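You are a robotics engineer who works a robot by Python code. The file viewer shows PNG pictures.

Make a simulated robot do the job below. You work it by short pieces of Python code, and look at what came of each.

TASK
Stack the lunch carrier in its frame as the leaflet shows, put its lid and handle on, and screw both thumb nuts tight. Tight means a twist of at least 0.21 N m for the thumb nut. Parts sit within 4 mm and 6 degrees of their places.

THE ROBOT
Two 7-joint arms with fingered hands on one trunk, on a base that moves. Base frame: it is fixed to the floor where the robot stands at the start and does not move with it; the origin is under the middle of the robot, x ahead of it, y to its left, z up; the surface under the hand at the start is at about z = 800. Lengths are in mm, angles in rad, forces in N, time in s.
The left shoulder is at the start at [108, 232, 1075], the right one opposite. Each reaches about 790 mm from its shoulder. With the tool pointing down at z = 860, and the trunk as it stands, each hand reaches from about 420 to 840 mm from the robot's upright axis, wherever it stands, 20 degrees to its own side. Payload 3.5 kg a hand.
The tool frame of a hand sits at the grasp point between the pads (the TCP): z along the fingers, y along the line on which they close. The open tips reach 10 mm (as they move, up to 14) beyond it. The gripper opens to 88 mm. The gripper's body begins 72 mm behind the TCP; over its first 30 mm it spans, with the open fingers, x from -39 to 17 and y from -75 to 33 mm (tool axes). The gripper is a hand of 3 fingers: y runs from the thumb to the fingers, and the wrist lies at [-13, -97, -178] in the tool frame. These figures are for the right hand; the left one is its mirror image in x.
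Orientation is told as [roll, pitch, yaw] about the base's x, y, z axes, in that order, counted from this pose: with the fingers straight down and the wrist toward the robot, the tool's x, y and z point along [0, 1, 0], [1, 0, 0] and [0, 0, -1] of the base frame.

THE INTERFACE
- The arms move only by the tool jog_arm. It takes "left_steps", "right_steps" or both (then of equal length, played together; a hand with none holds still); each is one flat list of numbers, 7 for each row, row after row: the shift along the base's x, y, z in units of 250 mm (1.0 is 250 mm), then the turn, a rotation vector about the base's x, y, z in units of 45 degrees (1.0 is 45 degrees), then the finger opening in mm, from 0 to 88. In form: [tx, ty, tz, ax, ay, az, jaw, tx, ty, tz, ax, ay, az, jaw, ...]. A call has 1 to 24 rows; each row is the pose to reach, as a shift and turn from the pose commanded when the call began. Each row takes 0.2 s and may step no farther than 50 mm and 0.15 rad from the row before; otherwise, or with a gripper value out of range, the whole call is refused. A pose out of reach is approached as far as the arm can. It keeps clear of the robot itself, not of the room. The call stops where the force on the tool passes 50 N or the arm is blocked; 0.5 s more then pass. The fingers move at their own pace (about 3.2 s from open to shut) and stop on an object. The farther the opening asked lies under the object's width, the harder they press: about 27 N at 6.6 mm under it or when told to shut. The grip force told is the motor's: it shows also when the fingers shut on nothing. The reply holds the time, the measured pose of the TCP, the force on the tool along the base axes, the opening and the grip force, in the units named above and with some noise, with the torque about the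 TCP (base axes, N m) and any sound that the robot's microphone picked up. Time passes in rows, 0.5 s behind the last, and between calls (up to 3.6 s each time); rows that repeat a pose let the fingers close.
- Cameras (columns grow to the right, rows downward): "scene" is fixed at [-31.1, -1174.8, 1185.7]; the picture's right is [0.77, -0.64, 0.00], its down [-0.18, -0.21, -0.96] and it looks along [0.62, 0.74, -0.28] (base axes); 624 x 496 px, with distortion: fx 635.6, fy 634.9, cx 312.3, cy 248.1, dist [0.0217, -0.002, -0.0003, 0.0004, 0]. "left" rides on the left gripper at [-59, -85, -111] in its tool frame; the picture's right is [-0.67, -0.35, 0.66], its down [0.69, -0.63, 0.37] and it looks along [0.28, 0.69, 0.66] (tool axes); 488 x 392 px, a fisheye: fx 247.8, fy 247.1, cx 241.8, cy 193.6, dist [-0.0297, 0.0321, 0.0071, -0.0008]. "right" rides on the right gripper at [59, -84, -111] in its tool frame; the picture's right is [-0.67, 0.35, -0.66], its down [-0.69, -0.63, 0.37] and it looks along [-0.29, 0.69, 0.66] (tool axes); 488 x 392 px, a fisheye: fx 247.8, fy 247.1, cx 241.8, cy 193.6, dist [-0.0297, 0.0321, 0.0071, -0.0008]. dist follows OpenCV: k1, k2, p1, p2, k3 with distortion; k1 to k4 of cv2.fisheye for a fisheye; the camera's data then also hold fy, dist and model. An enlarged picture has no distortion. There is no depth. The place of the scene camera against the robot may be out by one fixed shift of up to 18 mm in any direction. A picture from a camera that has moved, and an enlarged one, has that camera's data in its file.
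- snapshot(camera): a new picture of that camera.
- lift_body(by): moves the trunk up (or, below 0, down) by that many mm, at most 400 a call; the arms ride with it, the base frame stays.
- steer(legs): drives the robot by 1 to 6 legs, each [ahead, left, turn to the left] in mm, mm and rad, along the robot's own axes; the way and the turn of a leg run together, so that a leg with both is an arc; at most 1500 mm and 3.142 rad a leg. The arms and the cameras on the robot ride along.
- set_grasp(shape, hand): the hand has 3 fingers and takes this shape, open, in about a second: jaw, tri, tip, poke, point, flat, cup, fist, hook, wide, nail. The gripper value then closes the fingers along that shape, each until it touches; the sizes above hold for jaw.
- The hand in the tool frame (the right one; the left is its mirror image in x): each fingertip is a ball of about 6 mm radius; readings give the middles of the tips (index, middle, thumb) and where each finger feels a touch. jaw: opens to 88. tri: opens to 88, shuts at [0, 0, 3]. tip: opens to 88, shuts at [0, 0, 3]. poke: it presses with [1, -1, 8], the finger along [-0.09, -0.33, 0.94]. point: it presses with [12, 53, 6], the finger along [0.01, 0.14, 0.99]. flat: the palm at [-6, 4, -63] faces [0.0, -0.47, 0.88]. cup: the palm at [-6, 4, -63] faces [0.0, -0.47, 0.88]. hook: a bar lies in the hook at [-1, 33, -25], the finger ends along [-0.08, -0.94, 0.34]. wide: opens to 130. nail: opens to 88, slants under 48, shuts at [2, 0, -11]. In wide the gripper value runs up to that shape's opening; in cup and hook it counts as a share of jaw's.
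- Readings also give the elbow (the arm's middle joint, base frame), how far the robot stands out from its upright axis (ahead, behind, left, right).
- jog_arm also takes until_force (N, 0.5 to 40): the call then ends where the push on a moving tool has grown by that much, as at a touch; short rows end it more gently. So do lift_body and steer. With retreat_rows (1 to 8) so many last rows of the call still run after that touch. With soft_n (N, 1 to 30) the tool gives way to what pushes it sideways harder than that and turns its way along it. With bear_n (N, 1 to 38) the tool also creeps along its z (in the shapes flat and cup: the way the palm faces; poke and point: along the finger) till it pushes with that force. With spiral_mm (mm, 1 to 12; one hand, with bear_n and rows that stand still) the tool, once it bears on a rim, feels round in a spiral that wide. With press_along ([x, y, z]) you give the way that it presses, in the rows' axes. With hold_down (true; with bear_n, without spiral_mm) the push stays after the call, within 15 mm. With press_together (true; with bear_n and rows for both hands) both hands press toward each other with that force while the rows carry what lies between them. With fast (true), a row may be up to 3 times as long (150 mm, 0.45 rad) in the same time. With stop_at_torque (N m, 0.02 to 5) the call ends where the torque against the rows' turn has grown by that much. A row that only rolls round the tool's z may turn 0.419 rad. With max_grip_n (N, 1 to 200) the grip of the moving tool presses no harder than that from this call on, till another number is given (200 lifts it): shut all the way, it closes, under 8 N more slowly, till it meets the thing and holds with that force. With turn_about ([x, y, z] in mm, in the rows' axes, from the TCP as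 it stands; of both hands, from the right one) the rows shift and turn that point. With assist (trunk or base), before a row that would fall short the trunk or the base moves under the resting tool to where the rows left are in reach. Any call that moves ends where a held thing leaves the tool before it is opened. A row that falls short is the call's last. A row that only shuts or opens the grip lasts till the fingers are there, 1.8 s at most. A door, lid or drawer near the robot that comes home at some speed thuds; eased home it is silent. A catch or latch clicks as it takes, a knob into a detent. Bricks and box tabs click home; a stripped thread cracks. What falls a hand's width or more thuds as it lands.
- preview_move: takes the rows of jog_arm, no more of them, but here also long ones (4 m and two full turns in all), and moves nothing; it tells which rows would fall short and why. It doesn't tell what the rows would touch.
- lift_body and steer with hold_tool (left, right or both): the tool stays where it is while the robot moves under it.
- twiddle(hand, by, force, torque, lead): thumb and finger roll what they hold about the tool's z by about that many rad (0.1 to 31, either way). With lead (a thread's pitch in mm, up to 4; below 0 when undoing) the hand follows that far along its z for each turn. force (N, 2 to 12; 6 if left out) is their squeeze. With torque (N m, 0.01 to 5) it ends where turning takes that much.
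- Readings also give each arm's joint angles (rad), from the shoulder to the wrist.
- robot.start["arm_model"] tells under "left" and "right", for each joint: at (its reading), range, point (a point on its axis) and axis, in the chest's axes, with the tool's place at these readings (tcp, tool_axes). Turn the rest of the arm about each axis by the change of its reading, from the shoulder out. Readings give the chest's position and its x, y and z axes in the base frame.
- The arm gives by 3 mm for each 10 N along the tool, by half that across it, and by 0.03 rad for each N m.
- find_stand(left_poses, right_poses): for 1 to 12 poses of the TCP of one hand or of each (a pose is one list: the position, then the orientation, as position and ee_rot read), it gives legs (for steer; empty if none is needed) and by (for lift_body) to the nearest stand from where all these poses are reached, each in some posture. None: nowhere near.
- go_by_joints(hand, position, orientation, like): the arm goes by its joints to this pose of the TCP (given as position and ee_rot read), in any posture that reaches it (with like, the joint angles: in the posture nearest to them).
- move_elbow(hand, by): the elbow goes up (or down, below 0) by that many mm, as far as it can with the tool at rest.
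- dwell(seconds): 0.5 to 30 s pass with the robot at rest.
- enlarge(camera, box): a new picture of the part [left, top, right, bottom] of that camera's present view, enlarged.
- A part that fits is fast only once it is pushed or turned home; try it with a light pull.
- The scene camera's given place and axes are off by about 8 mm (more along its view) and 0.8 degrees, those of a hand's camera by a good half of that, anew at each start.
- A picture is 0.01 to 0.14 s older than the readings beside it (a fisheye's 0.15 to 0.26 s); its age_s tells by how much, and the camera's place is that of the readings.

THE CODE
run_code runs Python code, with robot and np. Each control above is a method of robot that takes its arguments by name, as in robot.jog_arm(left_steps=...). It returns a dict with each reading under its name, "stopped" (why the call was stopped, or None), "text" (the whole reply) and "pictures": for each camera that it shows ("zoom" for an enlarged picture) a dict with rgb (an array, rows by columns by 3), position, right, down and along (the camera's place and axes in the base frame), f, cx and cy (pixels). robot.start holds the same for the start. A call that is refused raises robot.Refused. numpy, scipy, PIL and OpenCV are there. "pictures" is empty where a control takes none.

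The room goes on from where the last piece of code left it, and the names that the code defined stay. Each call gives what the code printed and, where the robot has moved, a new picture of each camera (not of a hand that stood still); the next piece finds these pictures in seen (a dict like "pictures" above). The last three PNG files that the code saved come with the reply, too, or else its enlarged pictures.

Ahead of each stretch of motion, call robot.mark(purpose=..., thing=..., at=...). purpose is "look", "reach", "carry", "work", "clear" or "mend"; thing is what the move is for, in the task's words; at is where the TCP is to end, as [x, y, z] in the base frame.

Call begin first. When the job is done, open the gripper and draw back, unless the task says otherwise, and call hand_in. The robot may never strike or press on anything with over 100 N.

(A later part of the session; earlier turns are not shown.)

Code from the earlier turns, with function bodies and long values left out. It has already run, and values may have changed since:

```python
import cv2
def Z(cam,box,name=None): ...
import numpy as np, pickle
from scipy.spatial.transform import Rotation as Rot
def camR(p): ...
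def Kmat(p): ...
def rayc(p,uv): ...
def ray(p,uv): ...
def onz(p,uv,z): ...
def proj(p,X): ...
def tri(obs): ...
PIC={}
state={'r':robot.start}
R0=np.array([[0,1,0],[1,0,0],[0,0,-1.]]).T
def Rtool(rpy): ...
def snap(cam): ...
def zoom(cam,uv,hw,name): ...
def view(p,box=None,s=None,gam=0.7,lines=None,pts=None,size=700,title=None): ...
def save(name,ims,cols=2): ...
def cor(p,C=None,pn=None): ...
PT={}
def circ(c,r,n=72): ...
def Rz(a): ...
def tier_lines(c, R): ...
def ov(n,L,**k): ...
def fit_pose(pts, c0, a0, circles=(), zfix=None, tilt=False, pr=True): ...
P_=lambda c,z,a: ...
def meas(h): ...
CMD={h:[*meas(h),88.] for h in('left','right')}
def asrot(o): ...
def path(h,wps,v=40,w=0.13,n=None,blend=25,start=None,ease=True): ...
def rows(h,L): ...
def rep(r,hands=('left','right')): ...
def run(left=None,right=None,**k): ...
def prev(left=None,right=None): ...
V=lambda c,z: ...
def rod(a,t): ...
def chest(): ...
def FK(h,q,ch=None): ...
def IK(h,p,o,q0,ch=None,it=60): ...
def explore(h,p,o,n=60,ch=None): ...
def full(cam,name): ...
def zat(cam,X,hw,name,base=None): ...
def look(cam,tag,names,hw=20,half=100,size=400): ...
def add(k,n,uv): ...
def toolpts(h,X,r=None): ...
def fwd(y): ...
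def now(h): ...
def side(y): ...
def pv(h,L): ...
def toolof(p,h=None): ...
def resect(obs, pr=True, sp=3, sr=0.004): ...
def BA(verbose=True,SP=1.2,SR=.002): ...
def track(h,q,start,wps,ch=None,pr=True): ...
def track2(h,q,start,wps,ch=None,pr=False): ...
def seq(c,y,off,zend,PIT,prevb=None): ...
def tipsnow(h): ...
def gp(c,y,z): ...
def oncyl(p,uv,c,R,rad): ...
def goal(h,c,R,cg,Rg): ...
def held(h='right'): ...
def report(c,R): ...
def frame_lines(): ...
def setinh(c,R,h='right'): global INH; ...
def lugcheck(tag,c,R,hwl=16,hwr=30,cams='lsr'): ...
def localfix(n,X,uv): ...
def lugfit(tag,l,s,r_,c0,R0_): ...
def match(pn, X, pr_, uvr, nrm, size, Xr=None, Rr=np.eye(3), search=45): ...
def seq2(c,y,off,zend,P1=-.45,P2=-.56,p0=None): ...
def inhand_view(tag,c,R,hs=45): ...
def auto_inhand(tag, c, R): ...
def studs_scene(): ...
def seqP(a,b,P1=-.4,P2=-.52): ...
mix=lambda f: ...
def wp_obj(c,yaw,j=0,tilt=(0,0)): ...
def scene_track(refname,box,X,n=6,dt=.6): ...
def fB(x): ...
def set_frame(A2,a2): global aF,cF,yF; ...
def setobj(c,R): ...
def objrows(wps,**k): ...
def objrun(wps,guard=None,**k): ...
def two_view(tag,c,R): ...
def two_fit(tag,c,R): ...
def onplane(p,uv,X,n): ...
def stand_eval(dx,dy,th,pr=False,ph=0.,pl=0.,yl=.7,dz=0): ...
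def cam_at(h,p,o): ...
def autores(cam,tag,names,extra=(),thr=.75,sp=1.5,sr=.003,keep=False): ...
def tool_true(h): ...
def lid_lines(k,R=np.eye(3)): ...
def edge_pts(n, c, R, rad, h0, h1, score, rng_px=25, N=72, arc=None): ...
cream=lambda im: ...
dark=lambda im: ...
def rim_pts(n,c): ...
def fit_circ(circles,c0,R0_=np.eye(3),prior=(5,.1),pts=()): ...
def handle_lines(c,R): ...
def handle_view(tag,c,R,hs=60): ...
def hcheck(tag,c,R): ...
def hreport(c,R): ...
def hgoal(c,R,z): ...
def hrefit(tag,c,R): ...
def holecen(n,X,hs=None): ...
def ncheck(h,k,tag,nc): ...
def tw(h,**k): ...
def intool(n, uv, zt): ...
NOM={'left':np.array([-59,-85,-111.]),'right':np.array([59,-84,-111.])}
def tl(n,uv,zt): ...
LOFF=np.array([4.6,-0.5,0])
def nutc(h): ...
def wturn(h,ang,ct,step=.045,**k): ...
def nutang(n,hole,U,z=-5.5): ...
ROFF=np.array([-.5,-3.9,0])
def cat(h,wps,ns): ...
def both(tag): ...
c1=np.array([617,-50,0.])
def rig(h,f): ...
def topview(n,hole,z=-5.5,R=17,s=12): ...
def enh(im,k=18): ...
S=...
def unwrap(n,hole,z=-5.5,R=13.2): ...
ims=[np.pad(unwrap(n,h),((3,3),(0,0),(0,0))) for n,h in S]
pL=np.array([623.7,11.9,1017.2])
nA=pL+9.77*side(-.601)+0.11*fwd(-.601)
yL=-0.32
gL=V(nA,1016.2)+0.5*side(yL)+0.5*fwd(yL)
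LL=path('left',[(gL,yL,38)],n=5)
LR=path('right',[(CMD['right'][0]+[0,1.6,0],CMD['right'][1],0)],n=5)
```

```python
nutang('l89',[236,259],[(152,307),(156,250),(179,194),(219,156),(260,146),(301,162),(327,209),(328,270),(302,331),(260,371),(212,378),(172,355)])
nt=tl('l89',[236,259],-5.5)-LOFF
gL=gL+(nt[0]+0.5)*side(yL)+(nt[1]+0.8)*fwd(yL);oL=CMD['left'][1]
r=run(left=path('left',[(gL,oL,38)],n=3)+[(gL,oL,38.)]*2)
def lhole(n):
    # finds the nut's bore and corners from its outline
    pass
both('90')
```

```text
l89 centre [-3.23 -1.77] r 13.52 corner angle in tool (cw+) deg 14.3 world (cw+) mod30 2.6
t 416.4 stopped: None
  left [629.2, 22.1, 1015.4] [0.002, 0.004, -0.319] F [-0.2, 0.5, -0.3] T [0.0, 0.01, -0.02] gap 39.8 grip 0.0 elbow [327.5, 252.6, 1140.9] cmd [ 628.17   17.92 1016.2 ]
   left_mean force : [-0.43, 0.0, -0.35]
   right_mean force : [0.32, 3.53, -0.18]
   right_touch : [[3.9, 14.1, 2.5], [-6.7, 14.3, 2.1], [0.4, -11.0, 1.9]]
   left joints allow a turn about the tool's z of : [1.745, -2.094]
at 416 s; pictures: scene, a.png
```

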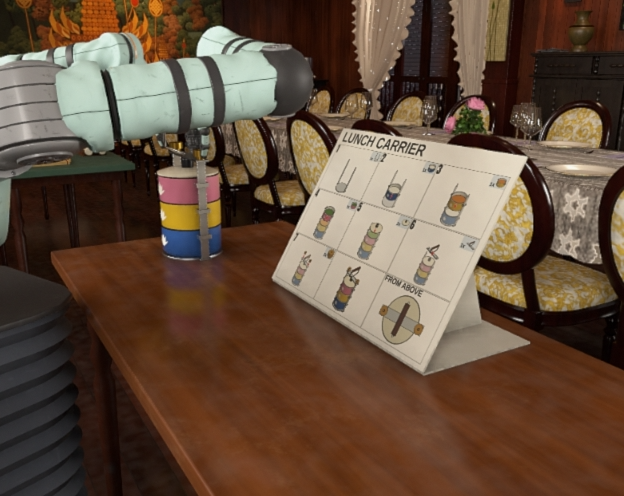

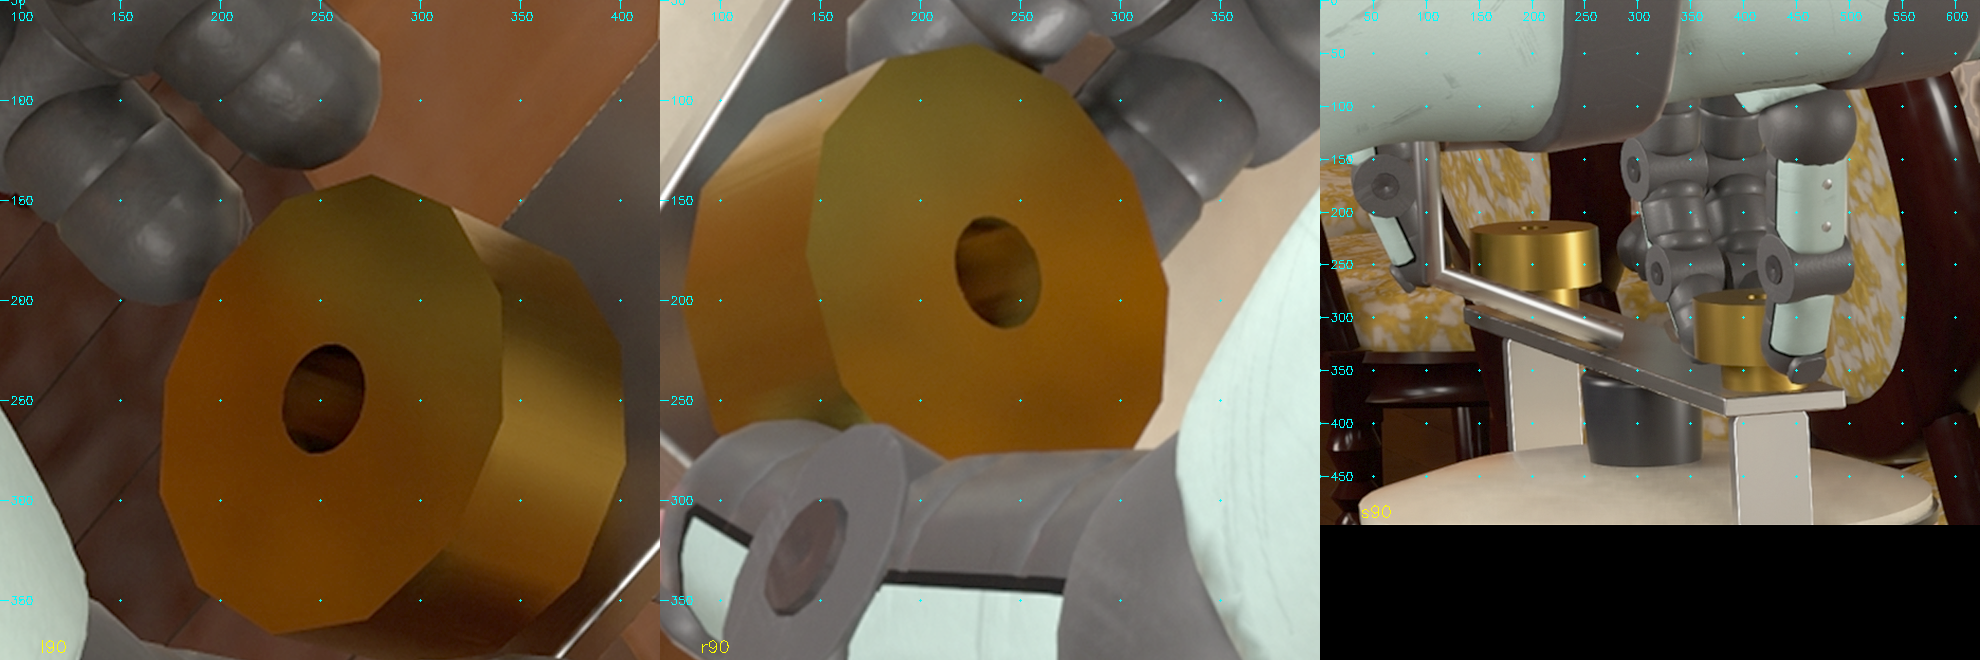

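```python
print(tl('l90',[251.5,249],-5.5)-LOFF)
def show(h,tag=''):
    r=state['r'];p,o=meas(h);Rt=o.as_matrix()@R0;F=Rt.T@np.array(r.get(h+'_mean force',r[h+'_ft_force']));F1=Rt.T@np.array(r[h+'_ft_force'])
    print(tag,'t',r['time_s'],p,'yaw %.3f'%r[h+'_ee_rot'][2],'Tz %.2f'%r[h+'_ft_torque'][2],'Ftool',F1.round(1),'grip',r[h+'_grasp_force'],'gap',r[h+'_finger_gap'],'touch',r.get(h+'_touch'),r['stopped'] or '',r.get('sound',''))
    return r[h+'_ft_torque'][2],F1
def qrun(h,L,**k):
    r=robot.jog_arm(**{h+'_steps':rows(h,L)},**k);state['r']=r;CMD[h]=list(L[-1])
    if r['stopped']: CMD[h]=[*meas(h),L[-1][2]]
    return r
def rotrow(h,a,ct):
    p,o,j=CMD[h];c=p+o.as_matrix()@R0@np.r_[ct,0];D=Rot.from_rotvec([0,0,-a]);return (c+D.apply(p-c),D*o,j)
robot.mark(purpose='work',thing='thumb nut',at=gL.tolist())
r=qrun('left',[(gL,oL,0.)]*3,max_grip_n=200);show('left','grip')
tot=0
while tot<0.5:
    r=qrun('left',[rotrow('left',.05,[.5,-.3])]);tot+=.05;T,F=show('left','%.2f'%tot)
    if T>=.27 or abs(F[0])>5.5 or r['stopped']: break
zat('left',V(PT['A'],1019.2),45,'l91')
r=qrun('left',[tuple(CMD['left'])],max_grip_n=9);show('left','eased')
both('92')
```

```text
[-1.08 -1.39 -5.5 ]
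grip t 418.5 [ 629.    22.3 1015.2] yaw -0.316 Tz 0.00 Ftool [ 0.6 -0.3 -0.3] grip 19.0 gap 19.1 touch [[-4.7, 12.8, 2.3], [7.9, 10.1, 3.0], [0.4, -14.7, 2.7]]  
0.05 t 419.2 [ 628.8   22.1 1015.3] yaw -0.365 Tz 0.03 Ftool [ 0.4 -1.5  0.1] grip 18.8 gap 19.0 touch [[-4.5, 12.4, 3.5], [8.2, 10.0, 3.3], [0.1, -14.0, 2.1]]  
0.10 t 420.0 [ 628.6   22.  1016.1] yaw -0.413 Tz 0.08 Ftool [ 1.1 -0.8  0.9] grip 26.8 gap 18.8 touch [[-5.9, 11.6, 3.4], [7.8, 9.7, 3.4], [-0.5, -14.6, 1.3]]  
0.15 t 420.7 [ 628.4   21.8 1016.2] yaw -0.467 Tz 0.09 Ftool [-0.5  0.9 -0.4] grip 26.4 gap 17.7 touch [[-4.3, 13.0, 3.3], [7.7, 10.4, 2.6], [-1.0, -14.1, 2.1]]  
0.20 t 421.3 [ 628.6   20.5 1014.7] yaw -0.517 Tz 0.00 Ftool [-1.7  1.7 -0.7] grip 26.7 gap 18.5 touch [[-1.4, 13.0, 2.8], [6.7, 10.7, 2.5], [-1.2, -14.0, 2.4]]  
0.25 t 421.7 [ 628.6   20.6 1014.7] yaw -0.560 Tz 0.08 Ftool [-2.8  1.7 -0.1] grip 26.9 gap 18.5 touch [[-1.0, 12.9, 2.5], [6.8, 11.0, 3.2], [-1.1, -14.0, 2.5]]  
0.30 t 422.4 [ 629.2   22.  1016. ] yaw -0.607 Tz 0.23 Ftool [-1.2  0.5  0.8] grip 27.4 gap 16.1 touch [[-11.6, 8.3, 1.7], [6.8, 12.0, 2.9], [-1.3, -13.4, 2.4]]  
0.35 t 423.1 [ 627.8   18.7 1016. ] yaw -0.665 Tz 0.09 Ftool [-5.2  2.8 -0.7] grip 26.7 gap 17.4 touch [[-6.8, 9.9, 2.4], [9.0, 13.7, 3.9], [2.6, -13.0, 2.2]]  
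0.40 t 423.8 [ 627.9   18.7 1016.1] yaw -0.714 Tz 0.02 Ftool [-6.2  5.  -0. ] grip 27.8 gap 17.3 touch [[-4.4, 10.5, 2.2], [8.6, 14.0, 4.0], [2.0, -12.0, 1.8]]  
eased t 424.4 [ 627.9   18.7 1016.3] yaw -0.717 Tz -0.04 Ftool [-6.8  4.7 -1.3] grip 11.6 gap 18.6 touch [[-4.9, 11.1, 3.0], [9.0, 14.3, 3.6], [1.9, -11.1, 2.4]]
at 424 s; pictures: scene, left, a.png
```

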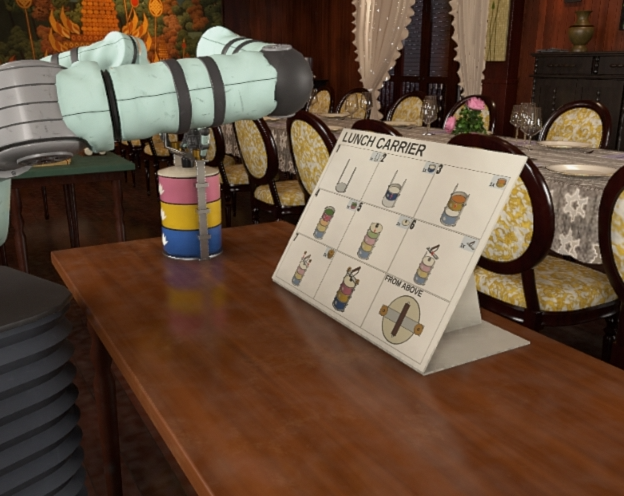

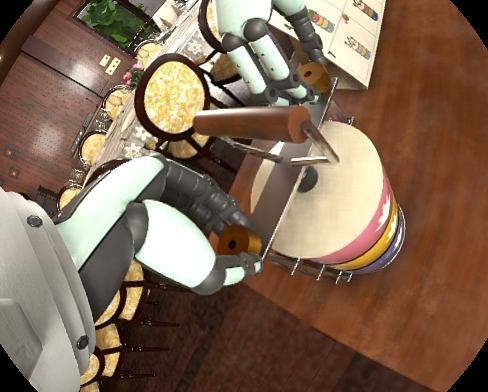

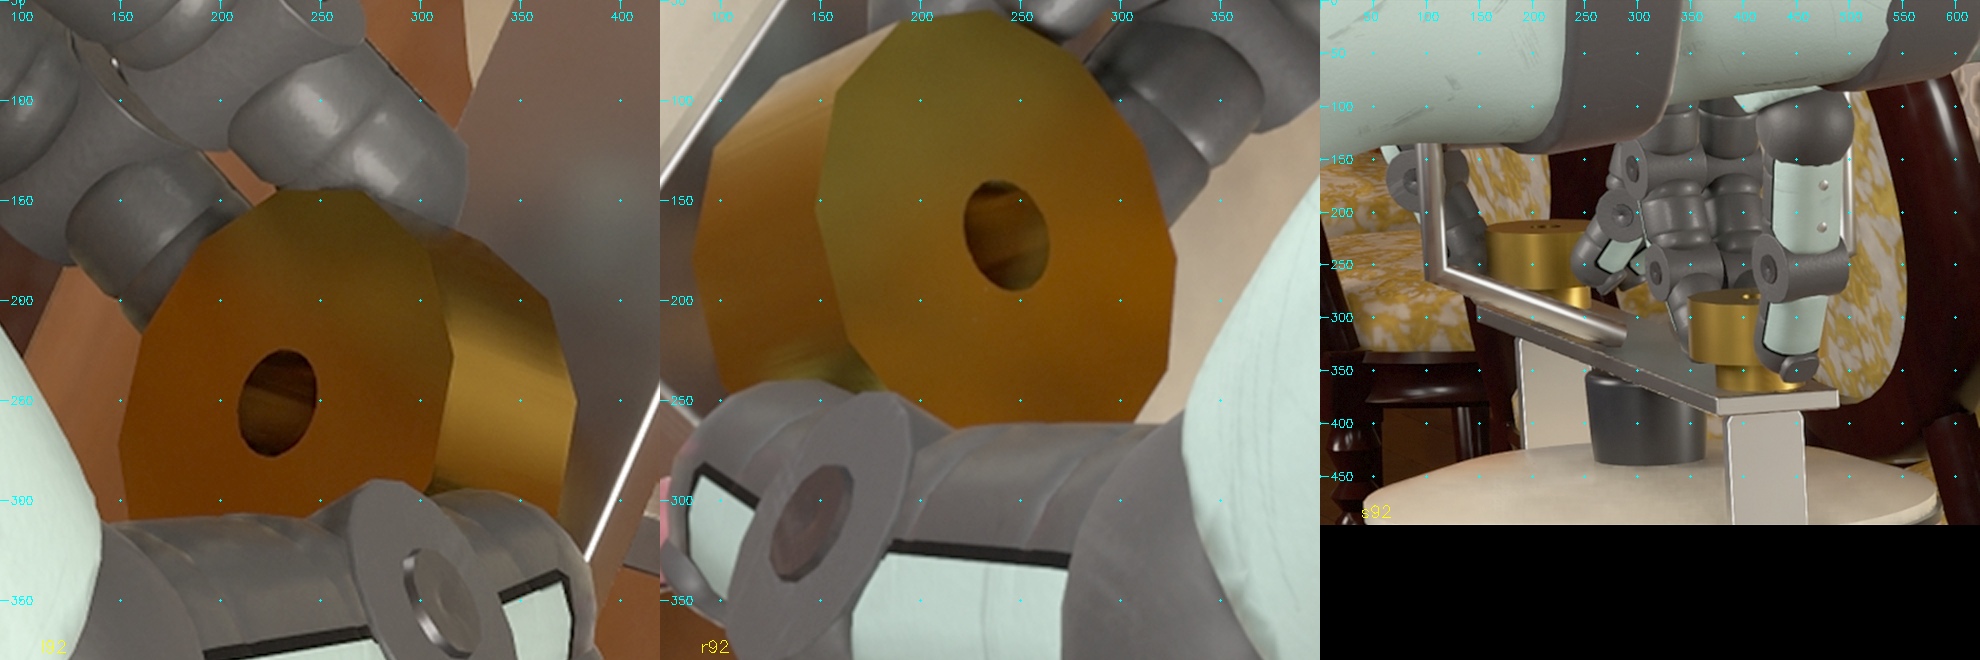

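```python
nutang('l92',[228.7,251],[(150,271),(162,216),(191,170),(231,145),(272,145),(303,175),(316,228),(308,291)])
def edgeang(n,u1,u2):
    p=cor(n);a=np.ravel(onz(p,u1,1000.8));b=np.ravel(onz(p,u2,1000.8));d=a-b;return np.degrees(np.arctan2(d[1],d[0]))%180
zat('left',V(c1,1000),110,'l92w');zat('right',V(c1,1000),110,'r92w')
save('a.png',[view('l92w',size=900),view('l91',box=[90,50,420,380],s=2.7)],2)
print(state['r']['left_fingertips'],state['r']['right_ft_force'])
```

```text
l92 centre [3.75 0.56] r 13.5 corner angle in tool (cw+) deg -2.2 world (cw+) mod30 8.8
[[-6.0, 14.1, 1.9], [10.3, 16.7, 3.6], [0.0, -16.3, 2.0]] [0.0, 7.9, 0.6]
at 424 s; pictures: a.png
```

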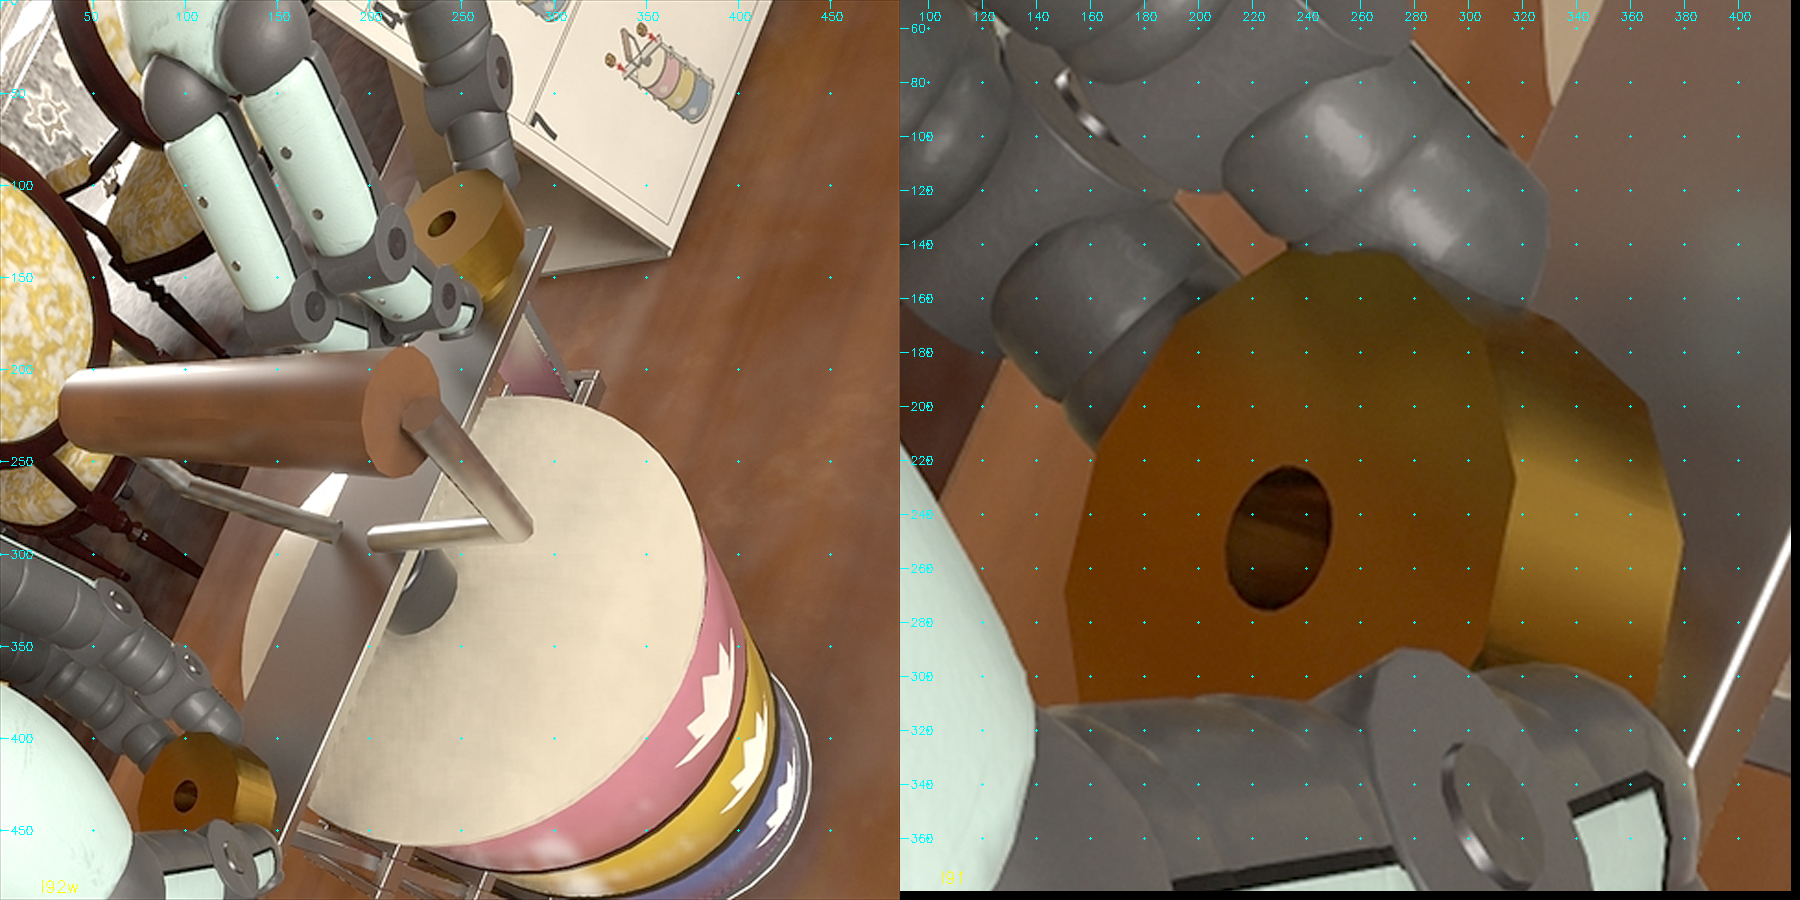

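```python
p,o,j=CMD['left']
robot.mark(purpose='mend',thing='thumb nut',at=[631,20.5,1016.2])
r=qrun('left',[(p,o,40.)]);show('left','open');show('right')
zat('left',V(PT['A'],1019.2),45,'l93');save('a.png',view('l93',box=[90,50,420,400],s=2.2))
```

```text
open t 427.0 [ 628.2   19.  1015.6] yaw -0.721 Tz -0.03 Ftool [ 0.3 -0.3  0.6] grip 0.0 gap 40.1 touch None  
 t 427.0 [ 604.4 -112.8 1012.9] yaw 1.415 Tz -0.04 Ftool [ 1.4  3.2 -0.5] grip 9.3 gap 22.0 touch [[3.8, 14.1, 3.0], [-5.9, 13.7, 3.4], [-1.1, -12.1, 2.6]]
at 427 s; pictures: scene, left, a.png
```

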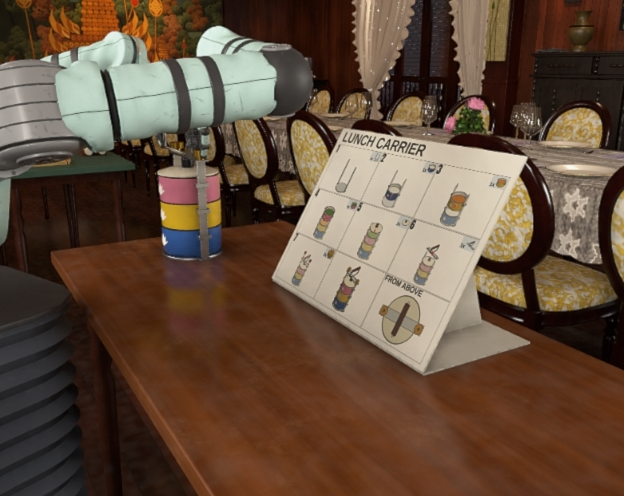

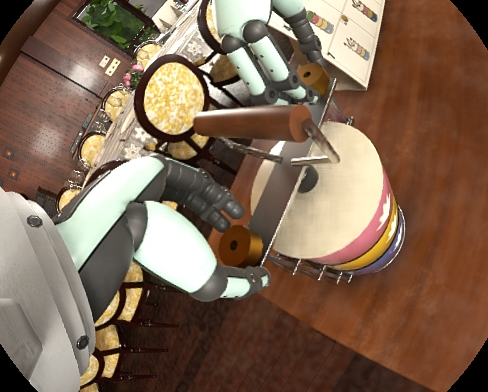

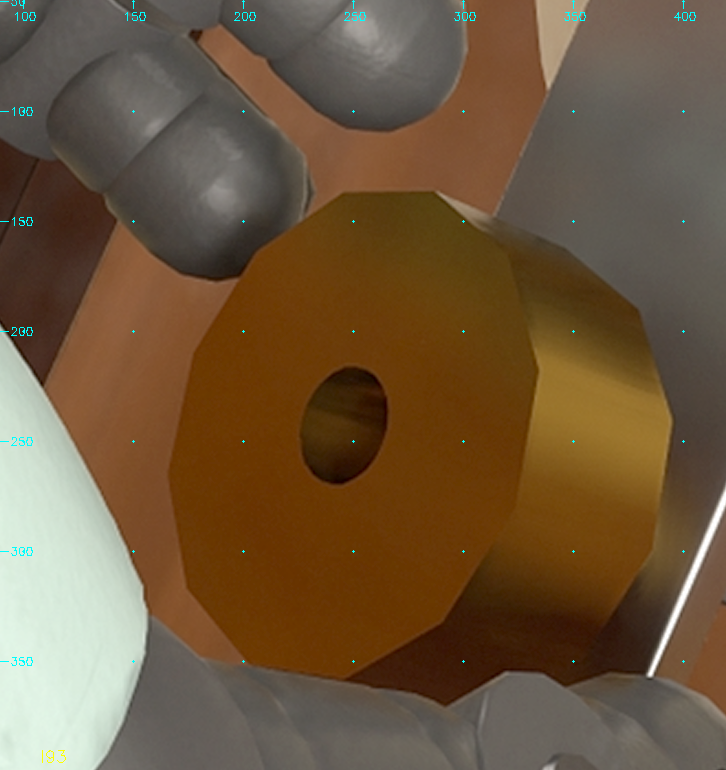

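```python
a0=nutang('l93',[245.7,242.7],[(166,264),(177,210),(206,163),(246,137),(288,136),(321,165),(334,217),(324,281),(291,332),(246,358),(203,352),(174,316)])
nt=tl('l93',[245.7,242.7],-5.5)-LOFF
yL=-0.721+(np.radians(14)-a0);print(yL)
p,o,j=CMD['left']
gL=p+nt[0]*side(-.721)+nt[1]*fwd(-.721)+0.3*side(yL)+0.2*fwd(yL)
r=qrun('left',path('left',[(gL+[0,0,26],yL,60)],n=5))
r=robot.set_grasp(shape='tip',hand='left');state['r']=r;CMD['left'][2]=88.;show('left','shape');print(r['left_fingertips'])
oL=CMD['left'][1]
L=[(a,b,38.) for a,b,c in path('left',[(gL,oL,38)],n=8)]+[(gL,oL,38.)]*2
r=qrun('left',L);show('left','down');print(r['left_fingertips'])
both('94')
```

```text
l93 centre [ 3.03 -0.55] r 13.51 corner angle in tool (cw+) deg -3.3 world (cw+) mod30 8.0
-0.4192751287579476
shape t 429.4 [ 631.3   25.1 1041.8] yaw -0.412 Tz -0.04 Ftool [0.4 0.2 0. ] grip 0.1 gap 87.3 touch None  
[[-0.4, 49.2, 2.1], [7.2, -3.3, -35.2], [0.6, -50.7, 0.5]]
down t 431.7 [ 630.7   25.3 1017.1] yaw -0.412 Tz -0.01 Ftool [ 0.1 -1.1 -0.1] grip 0.0 gap 38.5 touch None  
[[-1.1, 24.9, 2.9], [7.7, -3.6, -39.0], [0.0, -25.5, 2.9]]
at 432 s; pictures: scene, left, a.png
```

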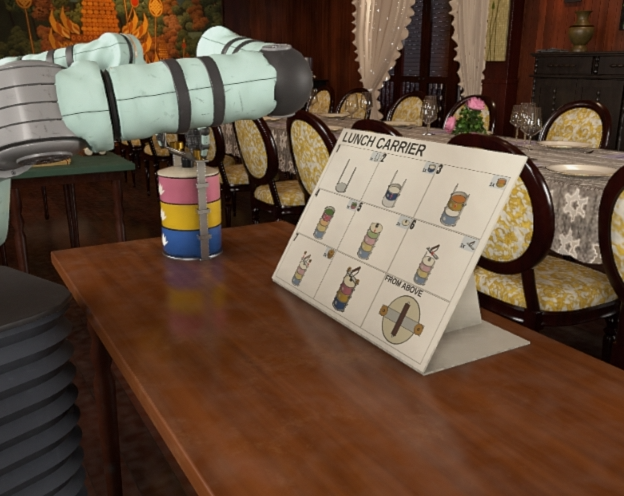

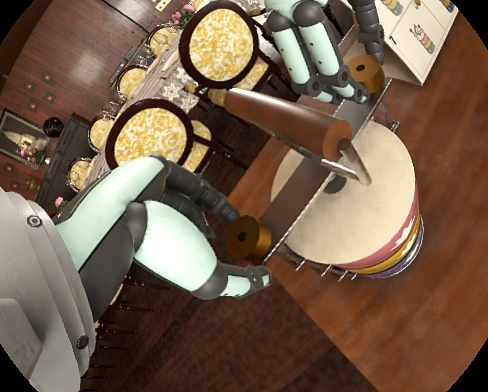

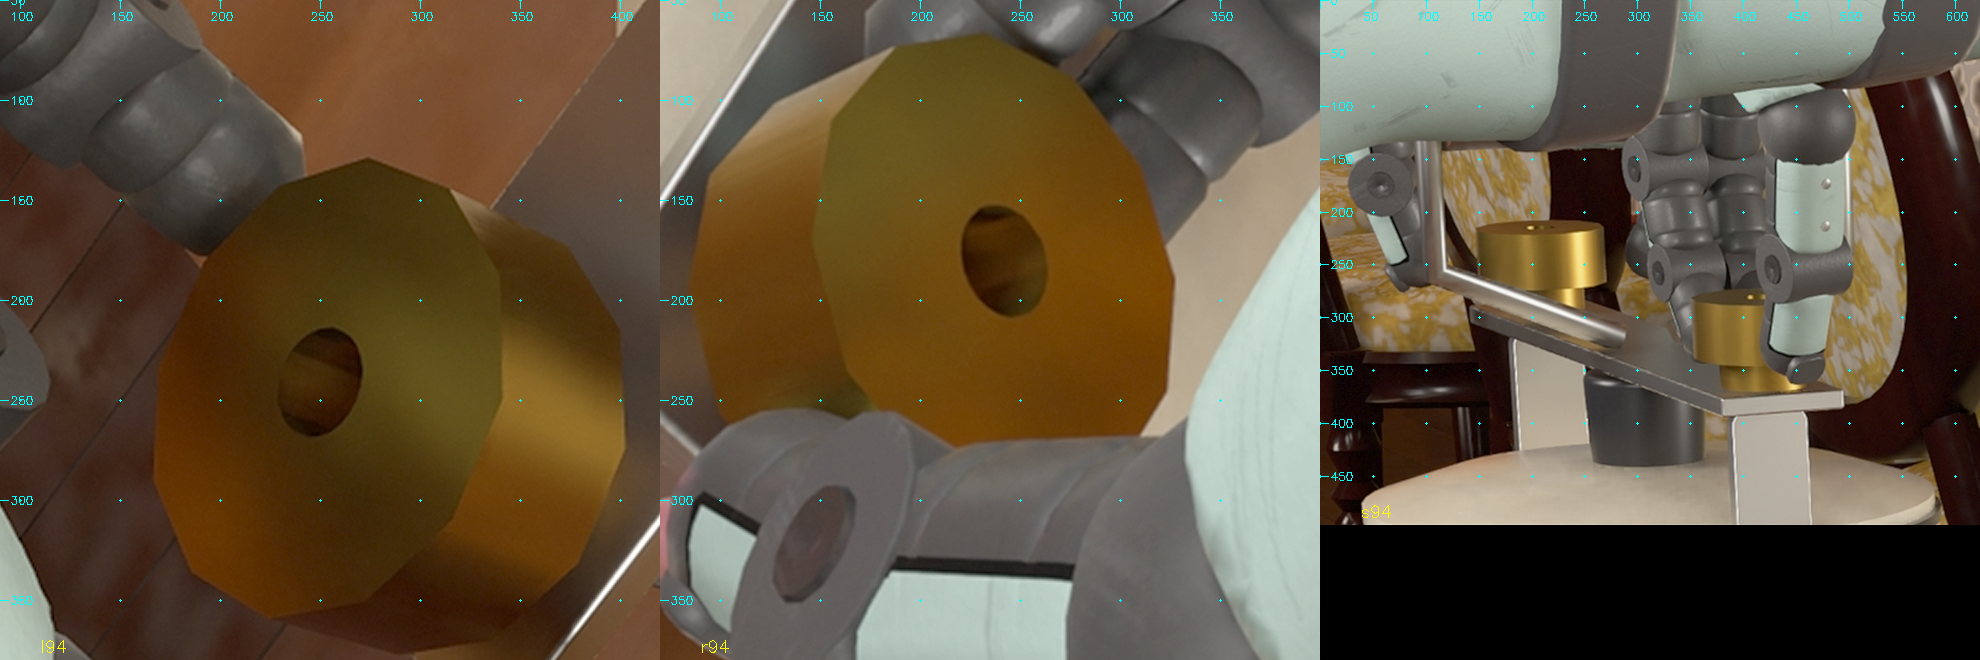

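```python
U=[(167,289),(170,232),(192,179),(230,142),(274,129),(315,145),(340,188),(341,248),(316,310),(272,350),(225,359),(185,337)]
nutang('l94',[249.5,240.7],U)
def nutpos(n,hole,U,r0=13.52,z0=-6.0):
    c=tl(n,hole,z0);rr=np.mean([np.linalg.norm(tl(n,u,z0)-c) for u in U])
    z=NOM['left'][2]+(z0-NOM['left'][2])*(r0*(111+z0)/(111-5.5))/rr
    return tl(n,hole,z)-(LOFF if PIC[n]['cam']=='left' else ROFF)
print(nutpos('l94',[249.5,240.7],U))
print('when it rolled well:',nutpos('l73n',[229.5,218.3],[(164,247),(169,203),(190,162),(223,136),(256,131),(287,147),(302,186),(299,235),(275,281),(240,308),(202,309),(174,286)]),nutpos('l74n',[242.5,213],[(177,235),(184,191),(207,152),(240,129),(275,127),(303,147),(315,188),(309,238),(282,282),(246,305),(210,302),(184,275)]))
```

```text
l94 centre [-5.22  0.44] r 13.49 corner angle in tool (cw+) deg 14.0 world (cw+) mod30 7.6
[-5.35  0.25 -5.73]
when it rolled well: [-1.36  0.27 -5.2 ] [-1.46  0.12 -5.25]
at 432 s; pictures: none, as the robot has not moved
```

```python
gL=gL-4.2*side(yL)+0.2*fwd(yL)
r=qrun('left',path('left',[(gL,oL,38)],n=3)+[(gL,oL,38.)]*2);show('left')
both('95')
```

```text
t 432.7 [ 630.2   20.2 1016. ] yaw -0.412 Tz -0.03 Ftool [-0.2 -0.4  0.1] grip 0.0 gap 38.5 touch None
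at 433 s; pictures: scene, left, a.png
```

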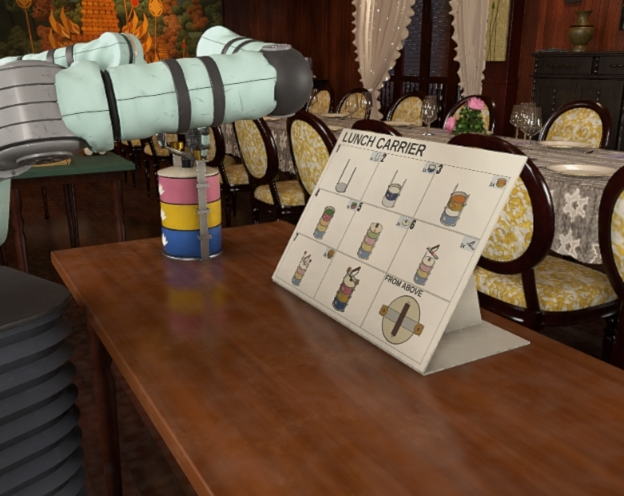

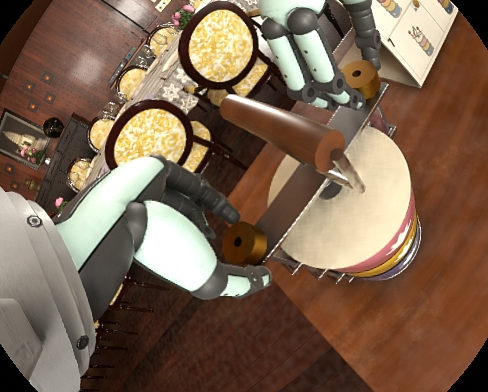

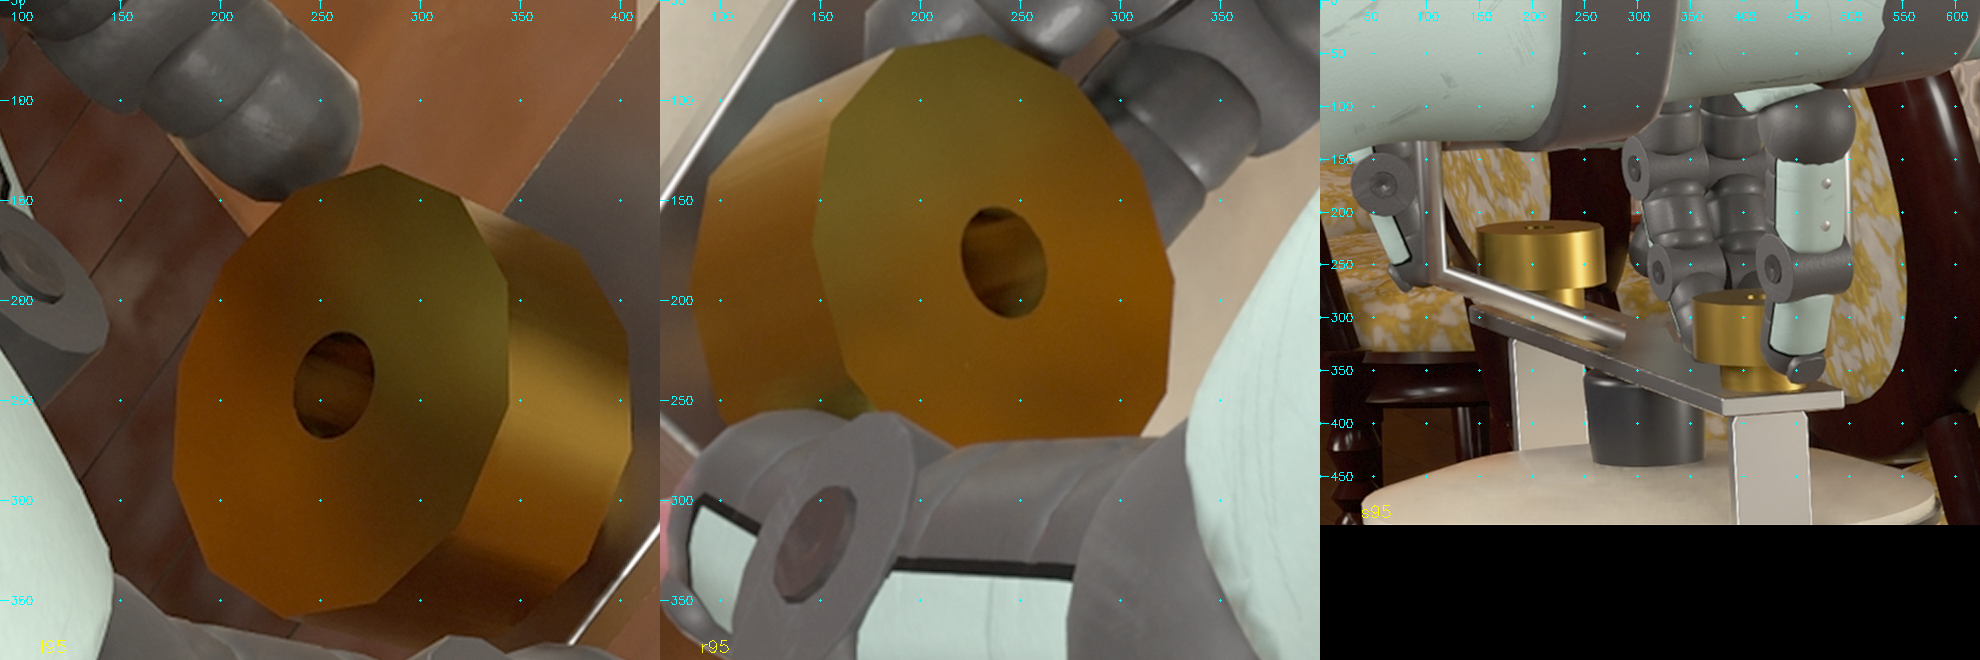

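```python
print(nutpos('l95',[257,242.3],[(176,287),(179,234),(201,183),(239,146),(281,132),(320,148),(344,192),(344,252),(319,312),(277,351),(232,359),(193,335)]))
robot.mark(purpose='work',thing='thumb nut',at=gL.tolist())
r=qrun('left',[(gL,oL,0.)]*3,max_grip_n=200);show('left','grip')
tot=0
while tot<0.55:
    r=qrun('left',[rotrow('left',.06,[0,-.3])]);tot+=.06;T,F=show('left','%.2f'%tot);print('     ',r['left_fingertips'])
    if T>=.29 or abs(F[0])>5.5 or r['stopped']: break
zat('left',V(PT['A'],1019.2),45,'l96')
r=robot.dwell(seconds=0.5);state['r']=r;show('left','rest')
r=qrun('left',[tuple(CMD['left'])],max_grip_n=9);show('left','eased')
both('97')
```

```text
[-0.58 -0.12 -4.46]
grip t 434.4 [ 630.1   20.3 1015.7] yaw -0.412 Tz 0.07 Ftool [-0.2 -0.   1.2] grip 27.3 gap 21.0 touch [[-1.1, 14.9, 3.3], None, [0.0, -13.5, 1.3]]  
0.06 t 435.0 [ 630.4   20.4 1015.7] yaw -0.468 Tz 0.06 Ftool [ 1.2 -0.9 -0.6] grip 27.2 gap 21.1 touch [[-1.3, 13.7, 3.2], None, [-0.7, -12.4, 2.1]]  
      [[-1.2, 16.7, 4.4], [6.7, -3.1, -47.7], [-0.5, -16.0, 2.0]]
0.12 t 435.5 [ 630.5   20.4 1015.7] yaw -0.527 Tz 0.08 Ftool [ 1.4 -1.2  0.9] grip 27.1 gap 21.1 touch [[-1.0, 14.0, 2.2], None, [-2.3, -13.9, 1.7]]  
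      [[-0.2, 17.1, 2.4], [6.4, -1.8, -48.3], [-1.7, -15.7, 1.5]]
0.18 t 436.2 [ 629.6   21.2 1014.4] yaw -0.590 Tz 0.15 Ftool [ 1.6 -1.   0.8] grip 26.8 gap 21.1 touch [[-1.0, 14.0, 2.5], None, [-2.9, -12.3, 2.0]]  
      [[-0.2, 17.1, 2.4], [6.4, -1.8, -48.3], [-2.8, -15.9, 2.0]]
0.24 t 436.8 [ 629.8   21.1 1014.4] yaw -0.652 Tz 0.22 Ftool [ 2.5 -0.7  0.7] grip 26.6 gap 20.6 touch [[0.7, 15.3, 2.8], None, [-2.9, -12.8, 1.1]]  
      [[-0.2, 17.1, 2.4], [6.4, -1.8, -48.3], [-4.3, -15.8, 2.0]]
0.30 t 437.5 [ 628.8   18.4 1015.1] yaw -0.715 Tz 0.11 Ftool [-4.5  0.1 -0. ] grip 26.8 gap 21.0 touch [[0.7, 13.7, 2.8], None, [1.3, -10.7, 1.8]]  
      [[-0.9, 17.5, 3.4], [6.4, -1.8, -48.3], [-0.2, -14.4, 2.2]]
0.36 t 438.2 [ 629.3   18.7 1015.1] yaw -0.776 Tz 0.16 Ftool [-4.6  3.1 -0.1] grip 26.9 gap 20.9 touch [[-0.5, 13.7, 3.0], None, [0.3, -11.8, 1.9]]  
      [[-0.9, 17.5, 3.4], [6.4, -1.8, -48.3], [-0.7, -14.3, 2.2]]
0.42 t 439.7 [ 630.3   19.7 1016. ] yaw -0.837 Tz -0.04 Ftool [-0.4 -1.7 -0. ] grip 26.6 gap 4.0 touch None stopped in row 1 (left hand): the held thing left the tool; the commanded pose is now the measured one 
      [[-2.4, -5.3, -0.7], [6.9, -3.3, -39.7], [5.0, -3.7, 0.3]]
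rest t 440.5 [ 630.1   19.2 1016.4] yaw -0.837 Tz 0.00 Ftool [0.3 0.4 0.4] grip 11.9 gap 4.3 touch None  
eased t 441.4 [ 630.1   19.4 1016.4] yaw -0.837 Tz 0.00 Ftool [0.7 0.4 0.2] grip 2.6 gap 0.2 touch None stopped in row 1 (left hand): the held thing left the tool; the commanded pose is now the measured one
at 441 s; pictures: scene, left, a.png
```

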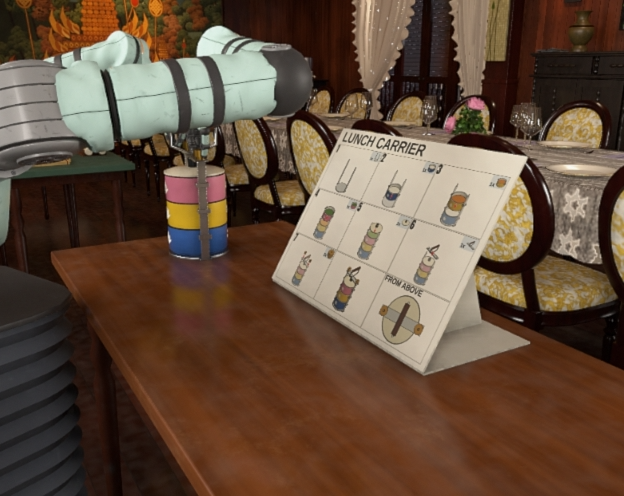

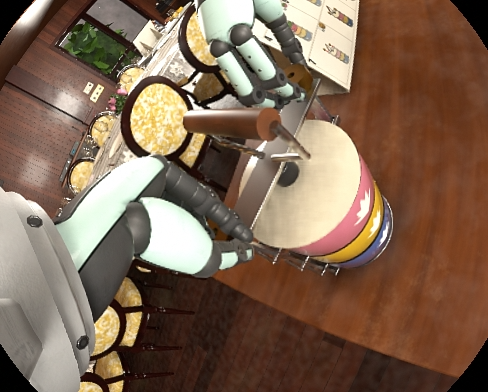

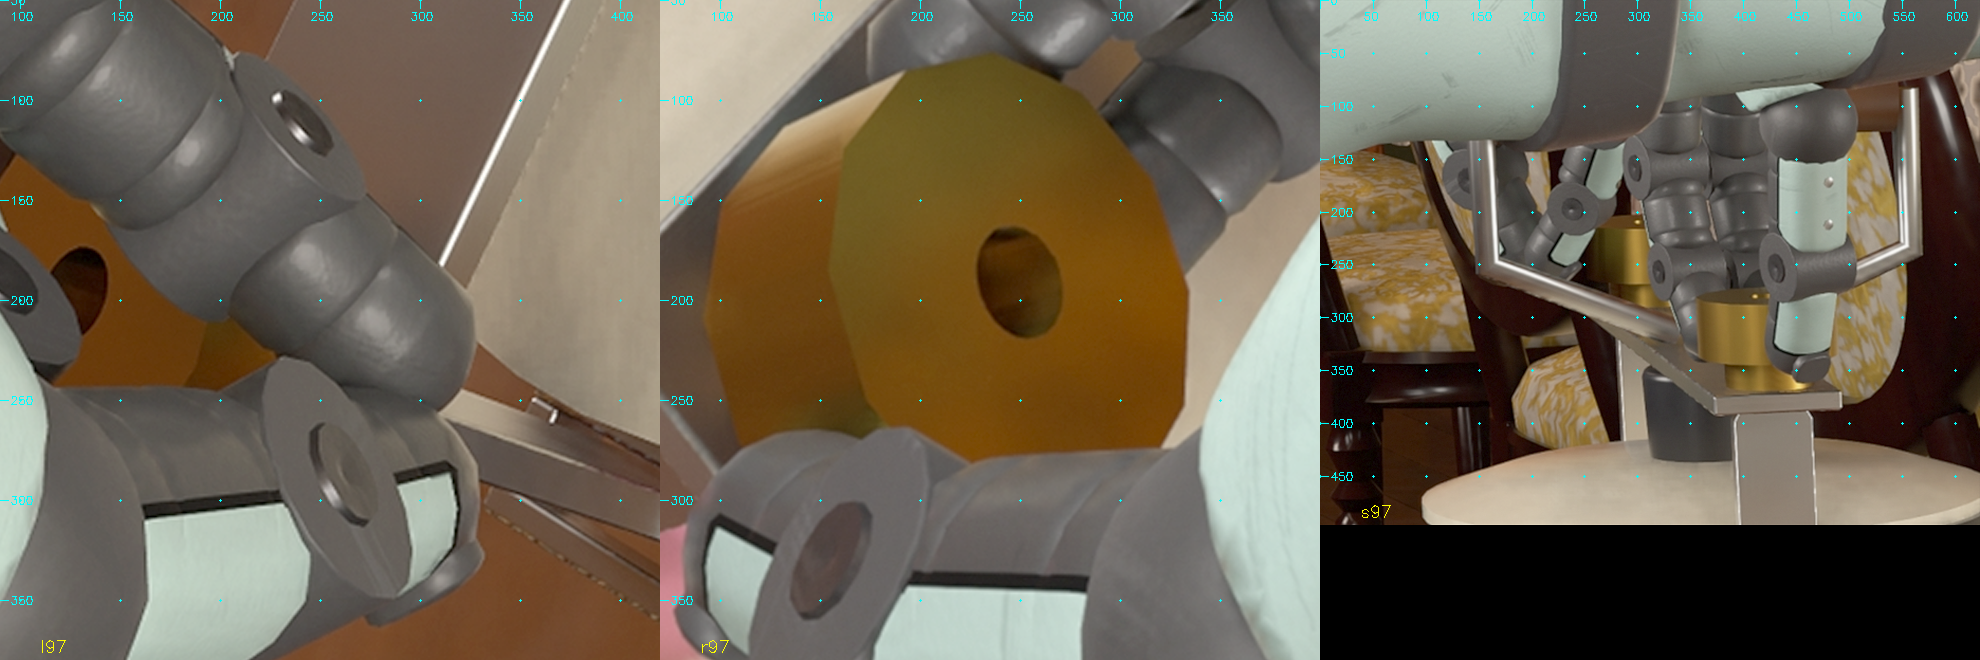

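```python
nt=tl('l97',[126,197.5],-5.0)-LOFF;pL=np.array([630.1,19.4,1016.3]);nA=pL+nt[0]*side(-.837)+nt[1]*fwd(-.837);print(nt,nA)
pR,oRm=meas('right');ntB=tl('r97',[249.5,191],-5.5)-ROFF;nB=pR+oRm.as_matrix()@R0@ntB;print(ntB,nB,np.linalg.norm((nA-nB)[:2]),np.degrees(np.arctan2(*(nA-nB)[1::-1])))
ps=cor('s97');d=ray(ps,[308,211])[0];t=np.linspace(1300,1450,1501);P=ps['position']+np.outer(t,d);k=np.argmin(np.abs(np.linalg.norm(P[:,:2]-nB[:2],axis=1)-136.4));print(P[k])
nutang('r97',[249.5,191],[(155,182),(162,122),(193,85),(237,76),(281,95),(316,139),(335,197),(332,251),(173,247)])
show('right')
```

```text
[13.38 19.43 -5.  ] [ 653.05   13.93 1016.3 ]
[-1.11  0.27 -5.5 ] [ 606.75 -113.5  1019.9 ] 135.57888425382768 70.0306511025877
[ 653.27   14.7  1018.88]
r97 centre [-1.11  0.27] r 14.01 corner angle in tool (cw+) deg -6.0 world (cw+) mod30 2.8
 t 441.4 [ 605.6 -113.6 1014.4] yaw 1.417 Tz -0.04 Ftool [1.1 3.1 0.1] grip 9.0 gap 20.4 touch [[4.1, 14.3, 3.5], [-6.8, 12.8, 2.9], [-0.5, -11.7, 2.9]] stopped in row 1 (left hand): the held thing left the tool; the commanded pose is now the measured one
at 441 s; pictures: none, as the robot has not moved
```

```python
PT['A']=np.array([653.1,14.3,1013.1]);PT['B']=V(nB,1012.8);aF=np.radians(70)
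CMD['left']=[pL,meas('left')[1],0.]
yL=-0.55
gL=V(PT['A'],1016.3)+0.8*side(yL)+[0,-1.0,0]
robot.mark(purpose='mend',thing='thumb nut',at=gL.tolist())
L=cat('left',[(pL+[0,0,22],-.837,0),(gL+[0,0,22],yL,38),(gL,yL,38)],(3,7,4));L=[(p,o,0. if i<3 else 38.) for i,(p,o,j) in enumerate(L)];L+=[L[-1]]*2
r=qrun('left',L);show('left');print(r['left_fingertips'])
both('98')
```

```text
t 444.9 [ 652.1   16.  1015.9] yaw -0.553 Tz 0.03 Ftool [-0.4  0.6 -0.8] grip 0.0 gap 38.8 touch None  
[[0.4, 24.7, 3.1], [7.4, -2.6, -39.6], [-0.2, -25.8, 1.2]]
at 445 s; pictures: scene, left, a.png
```

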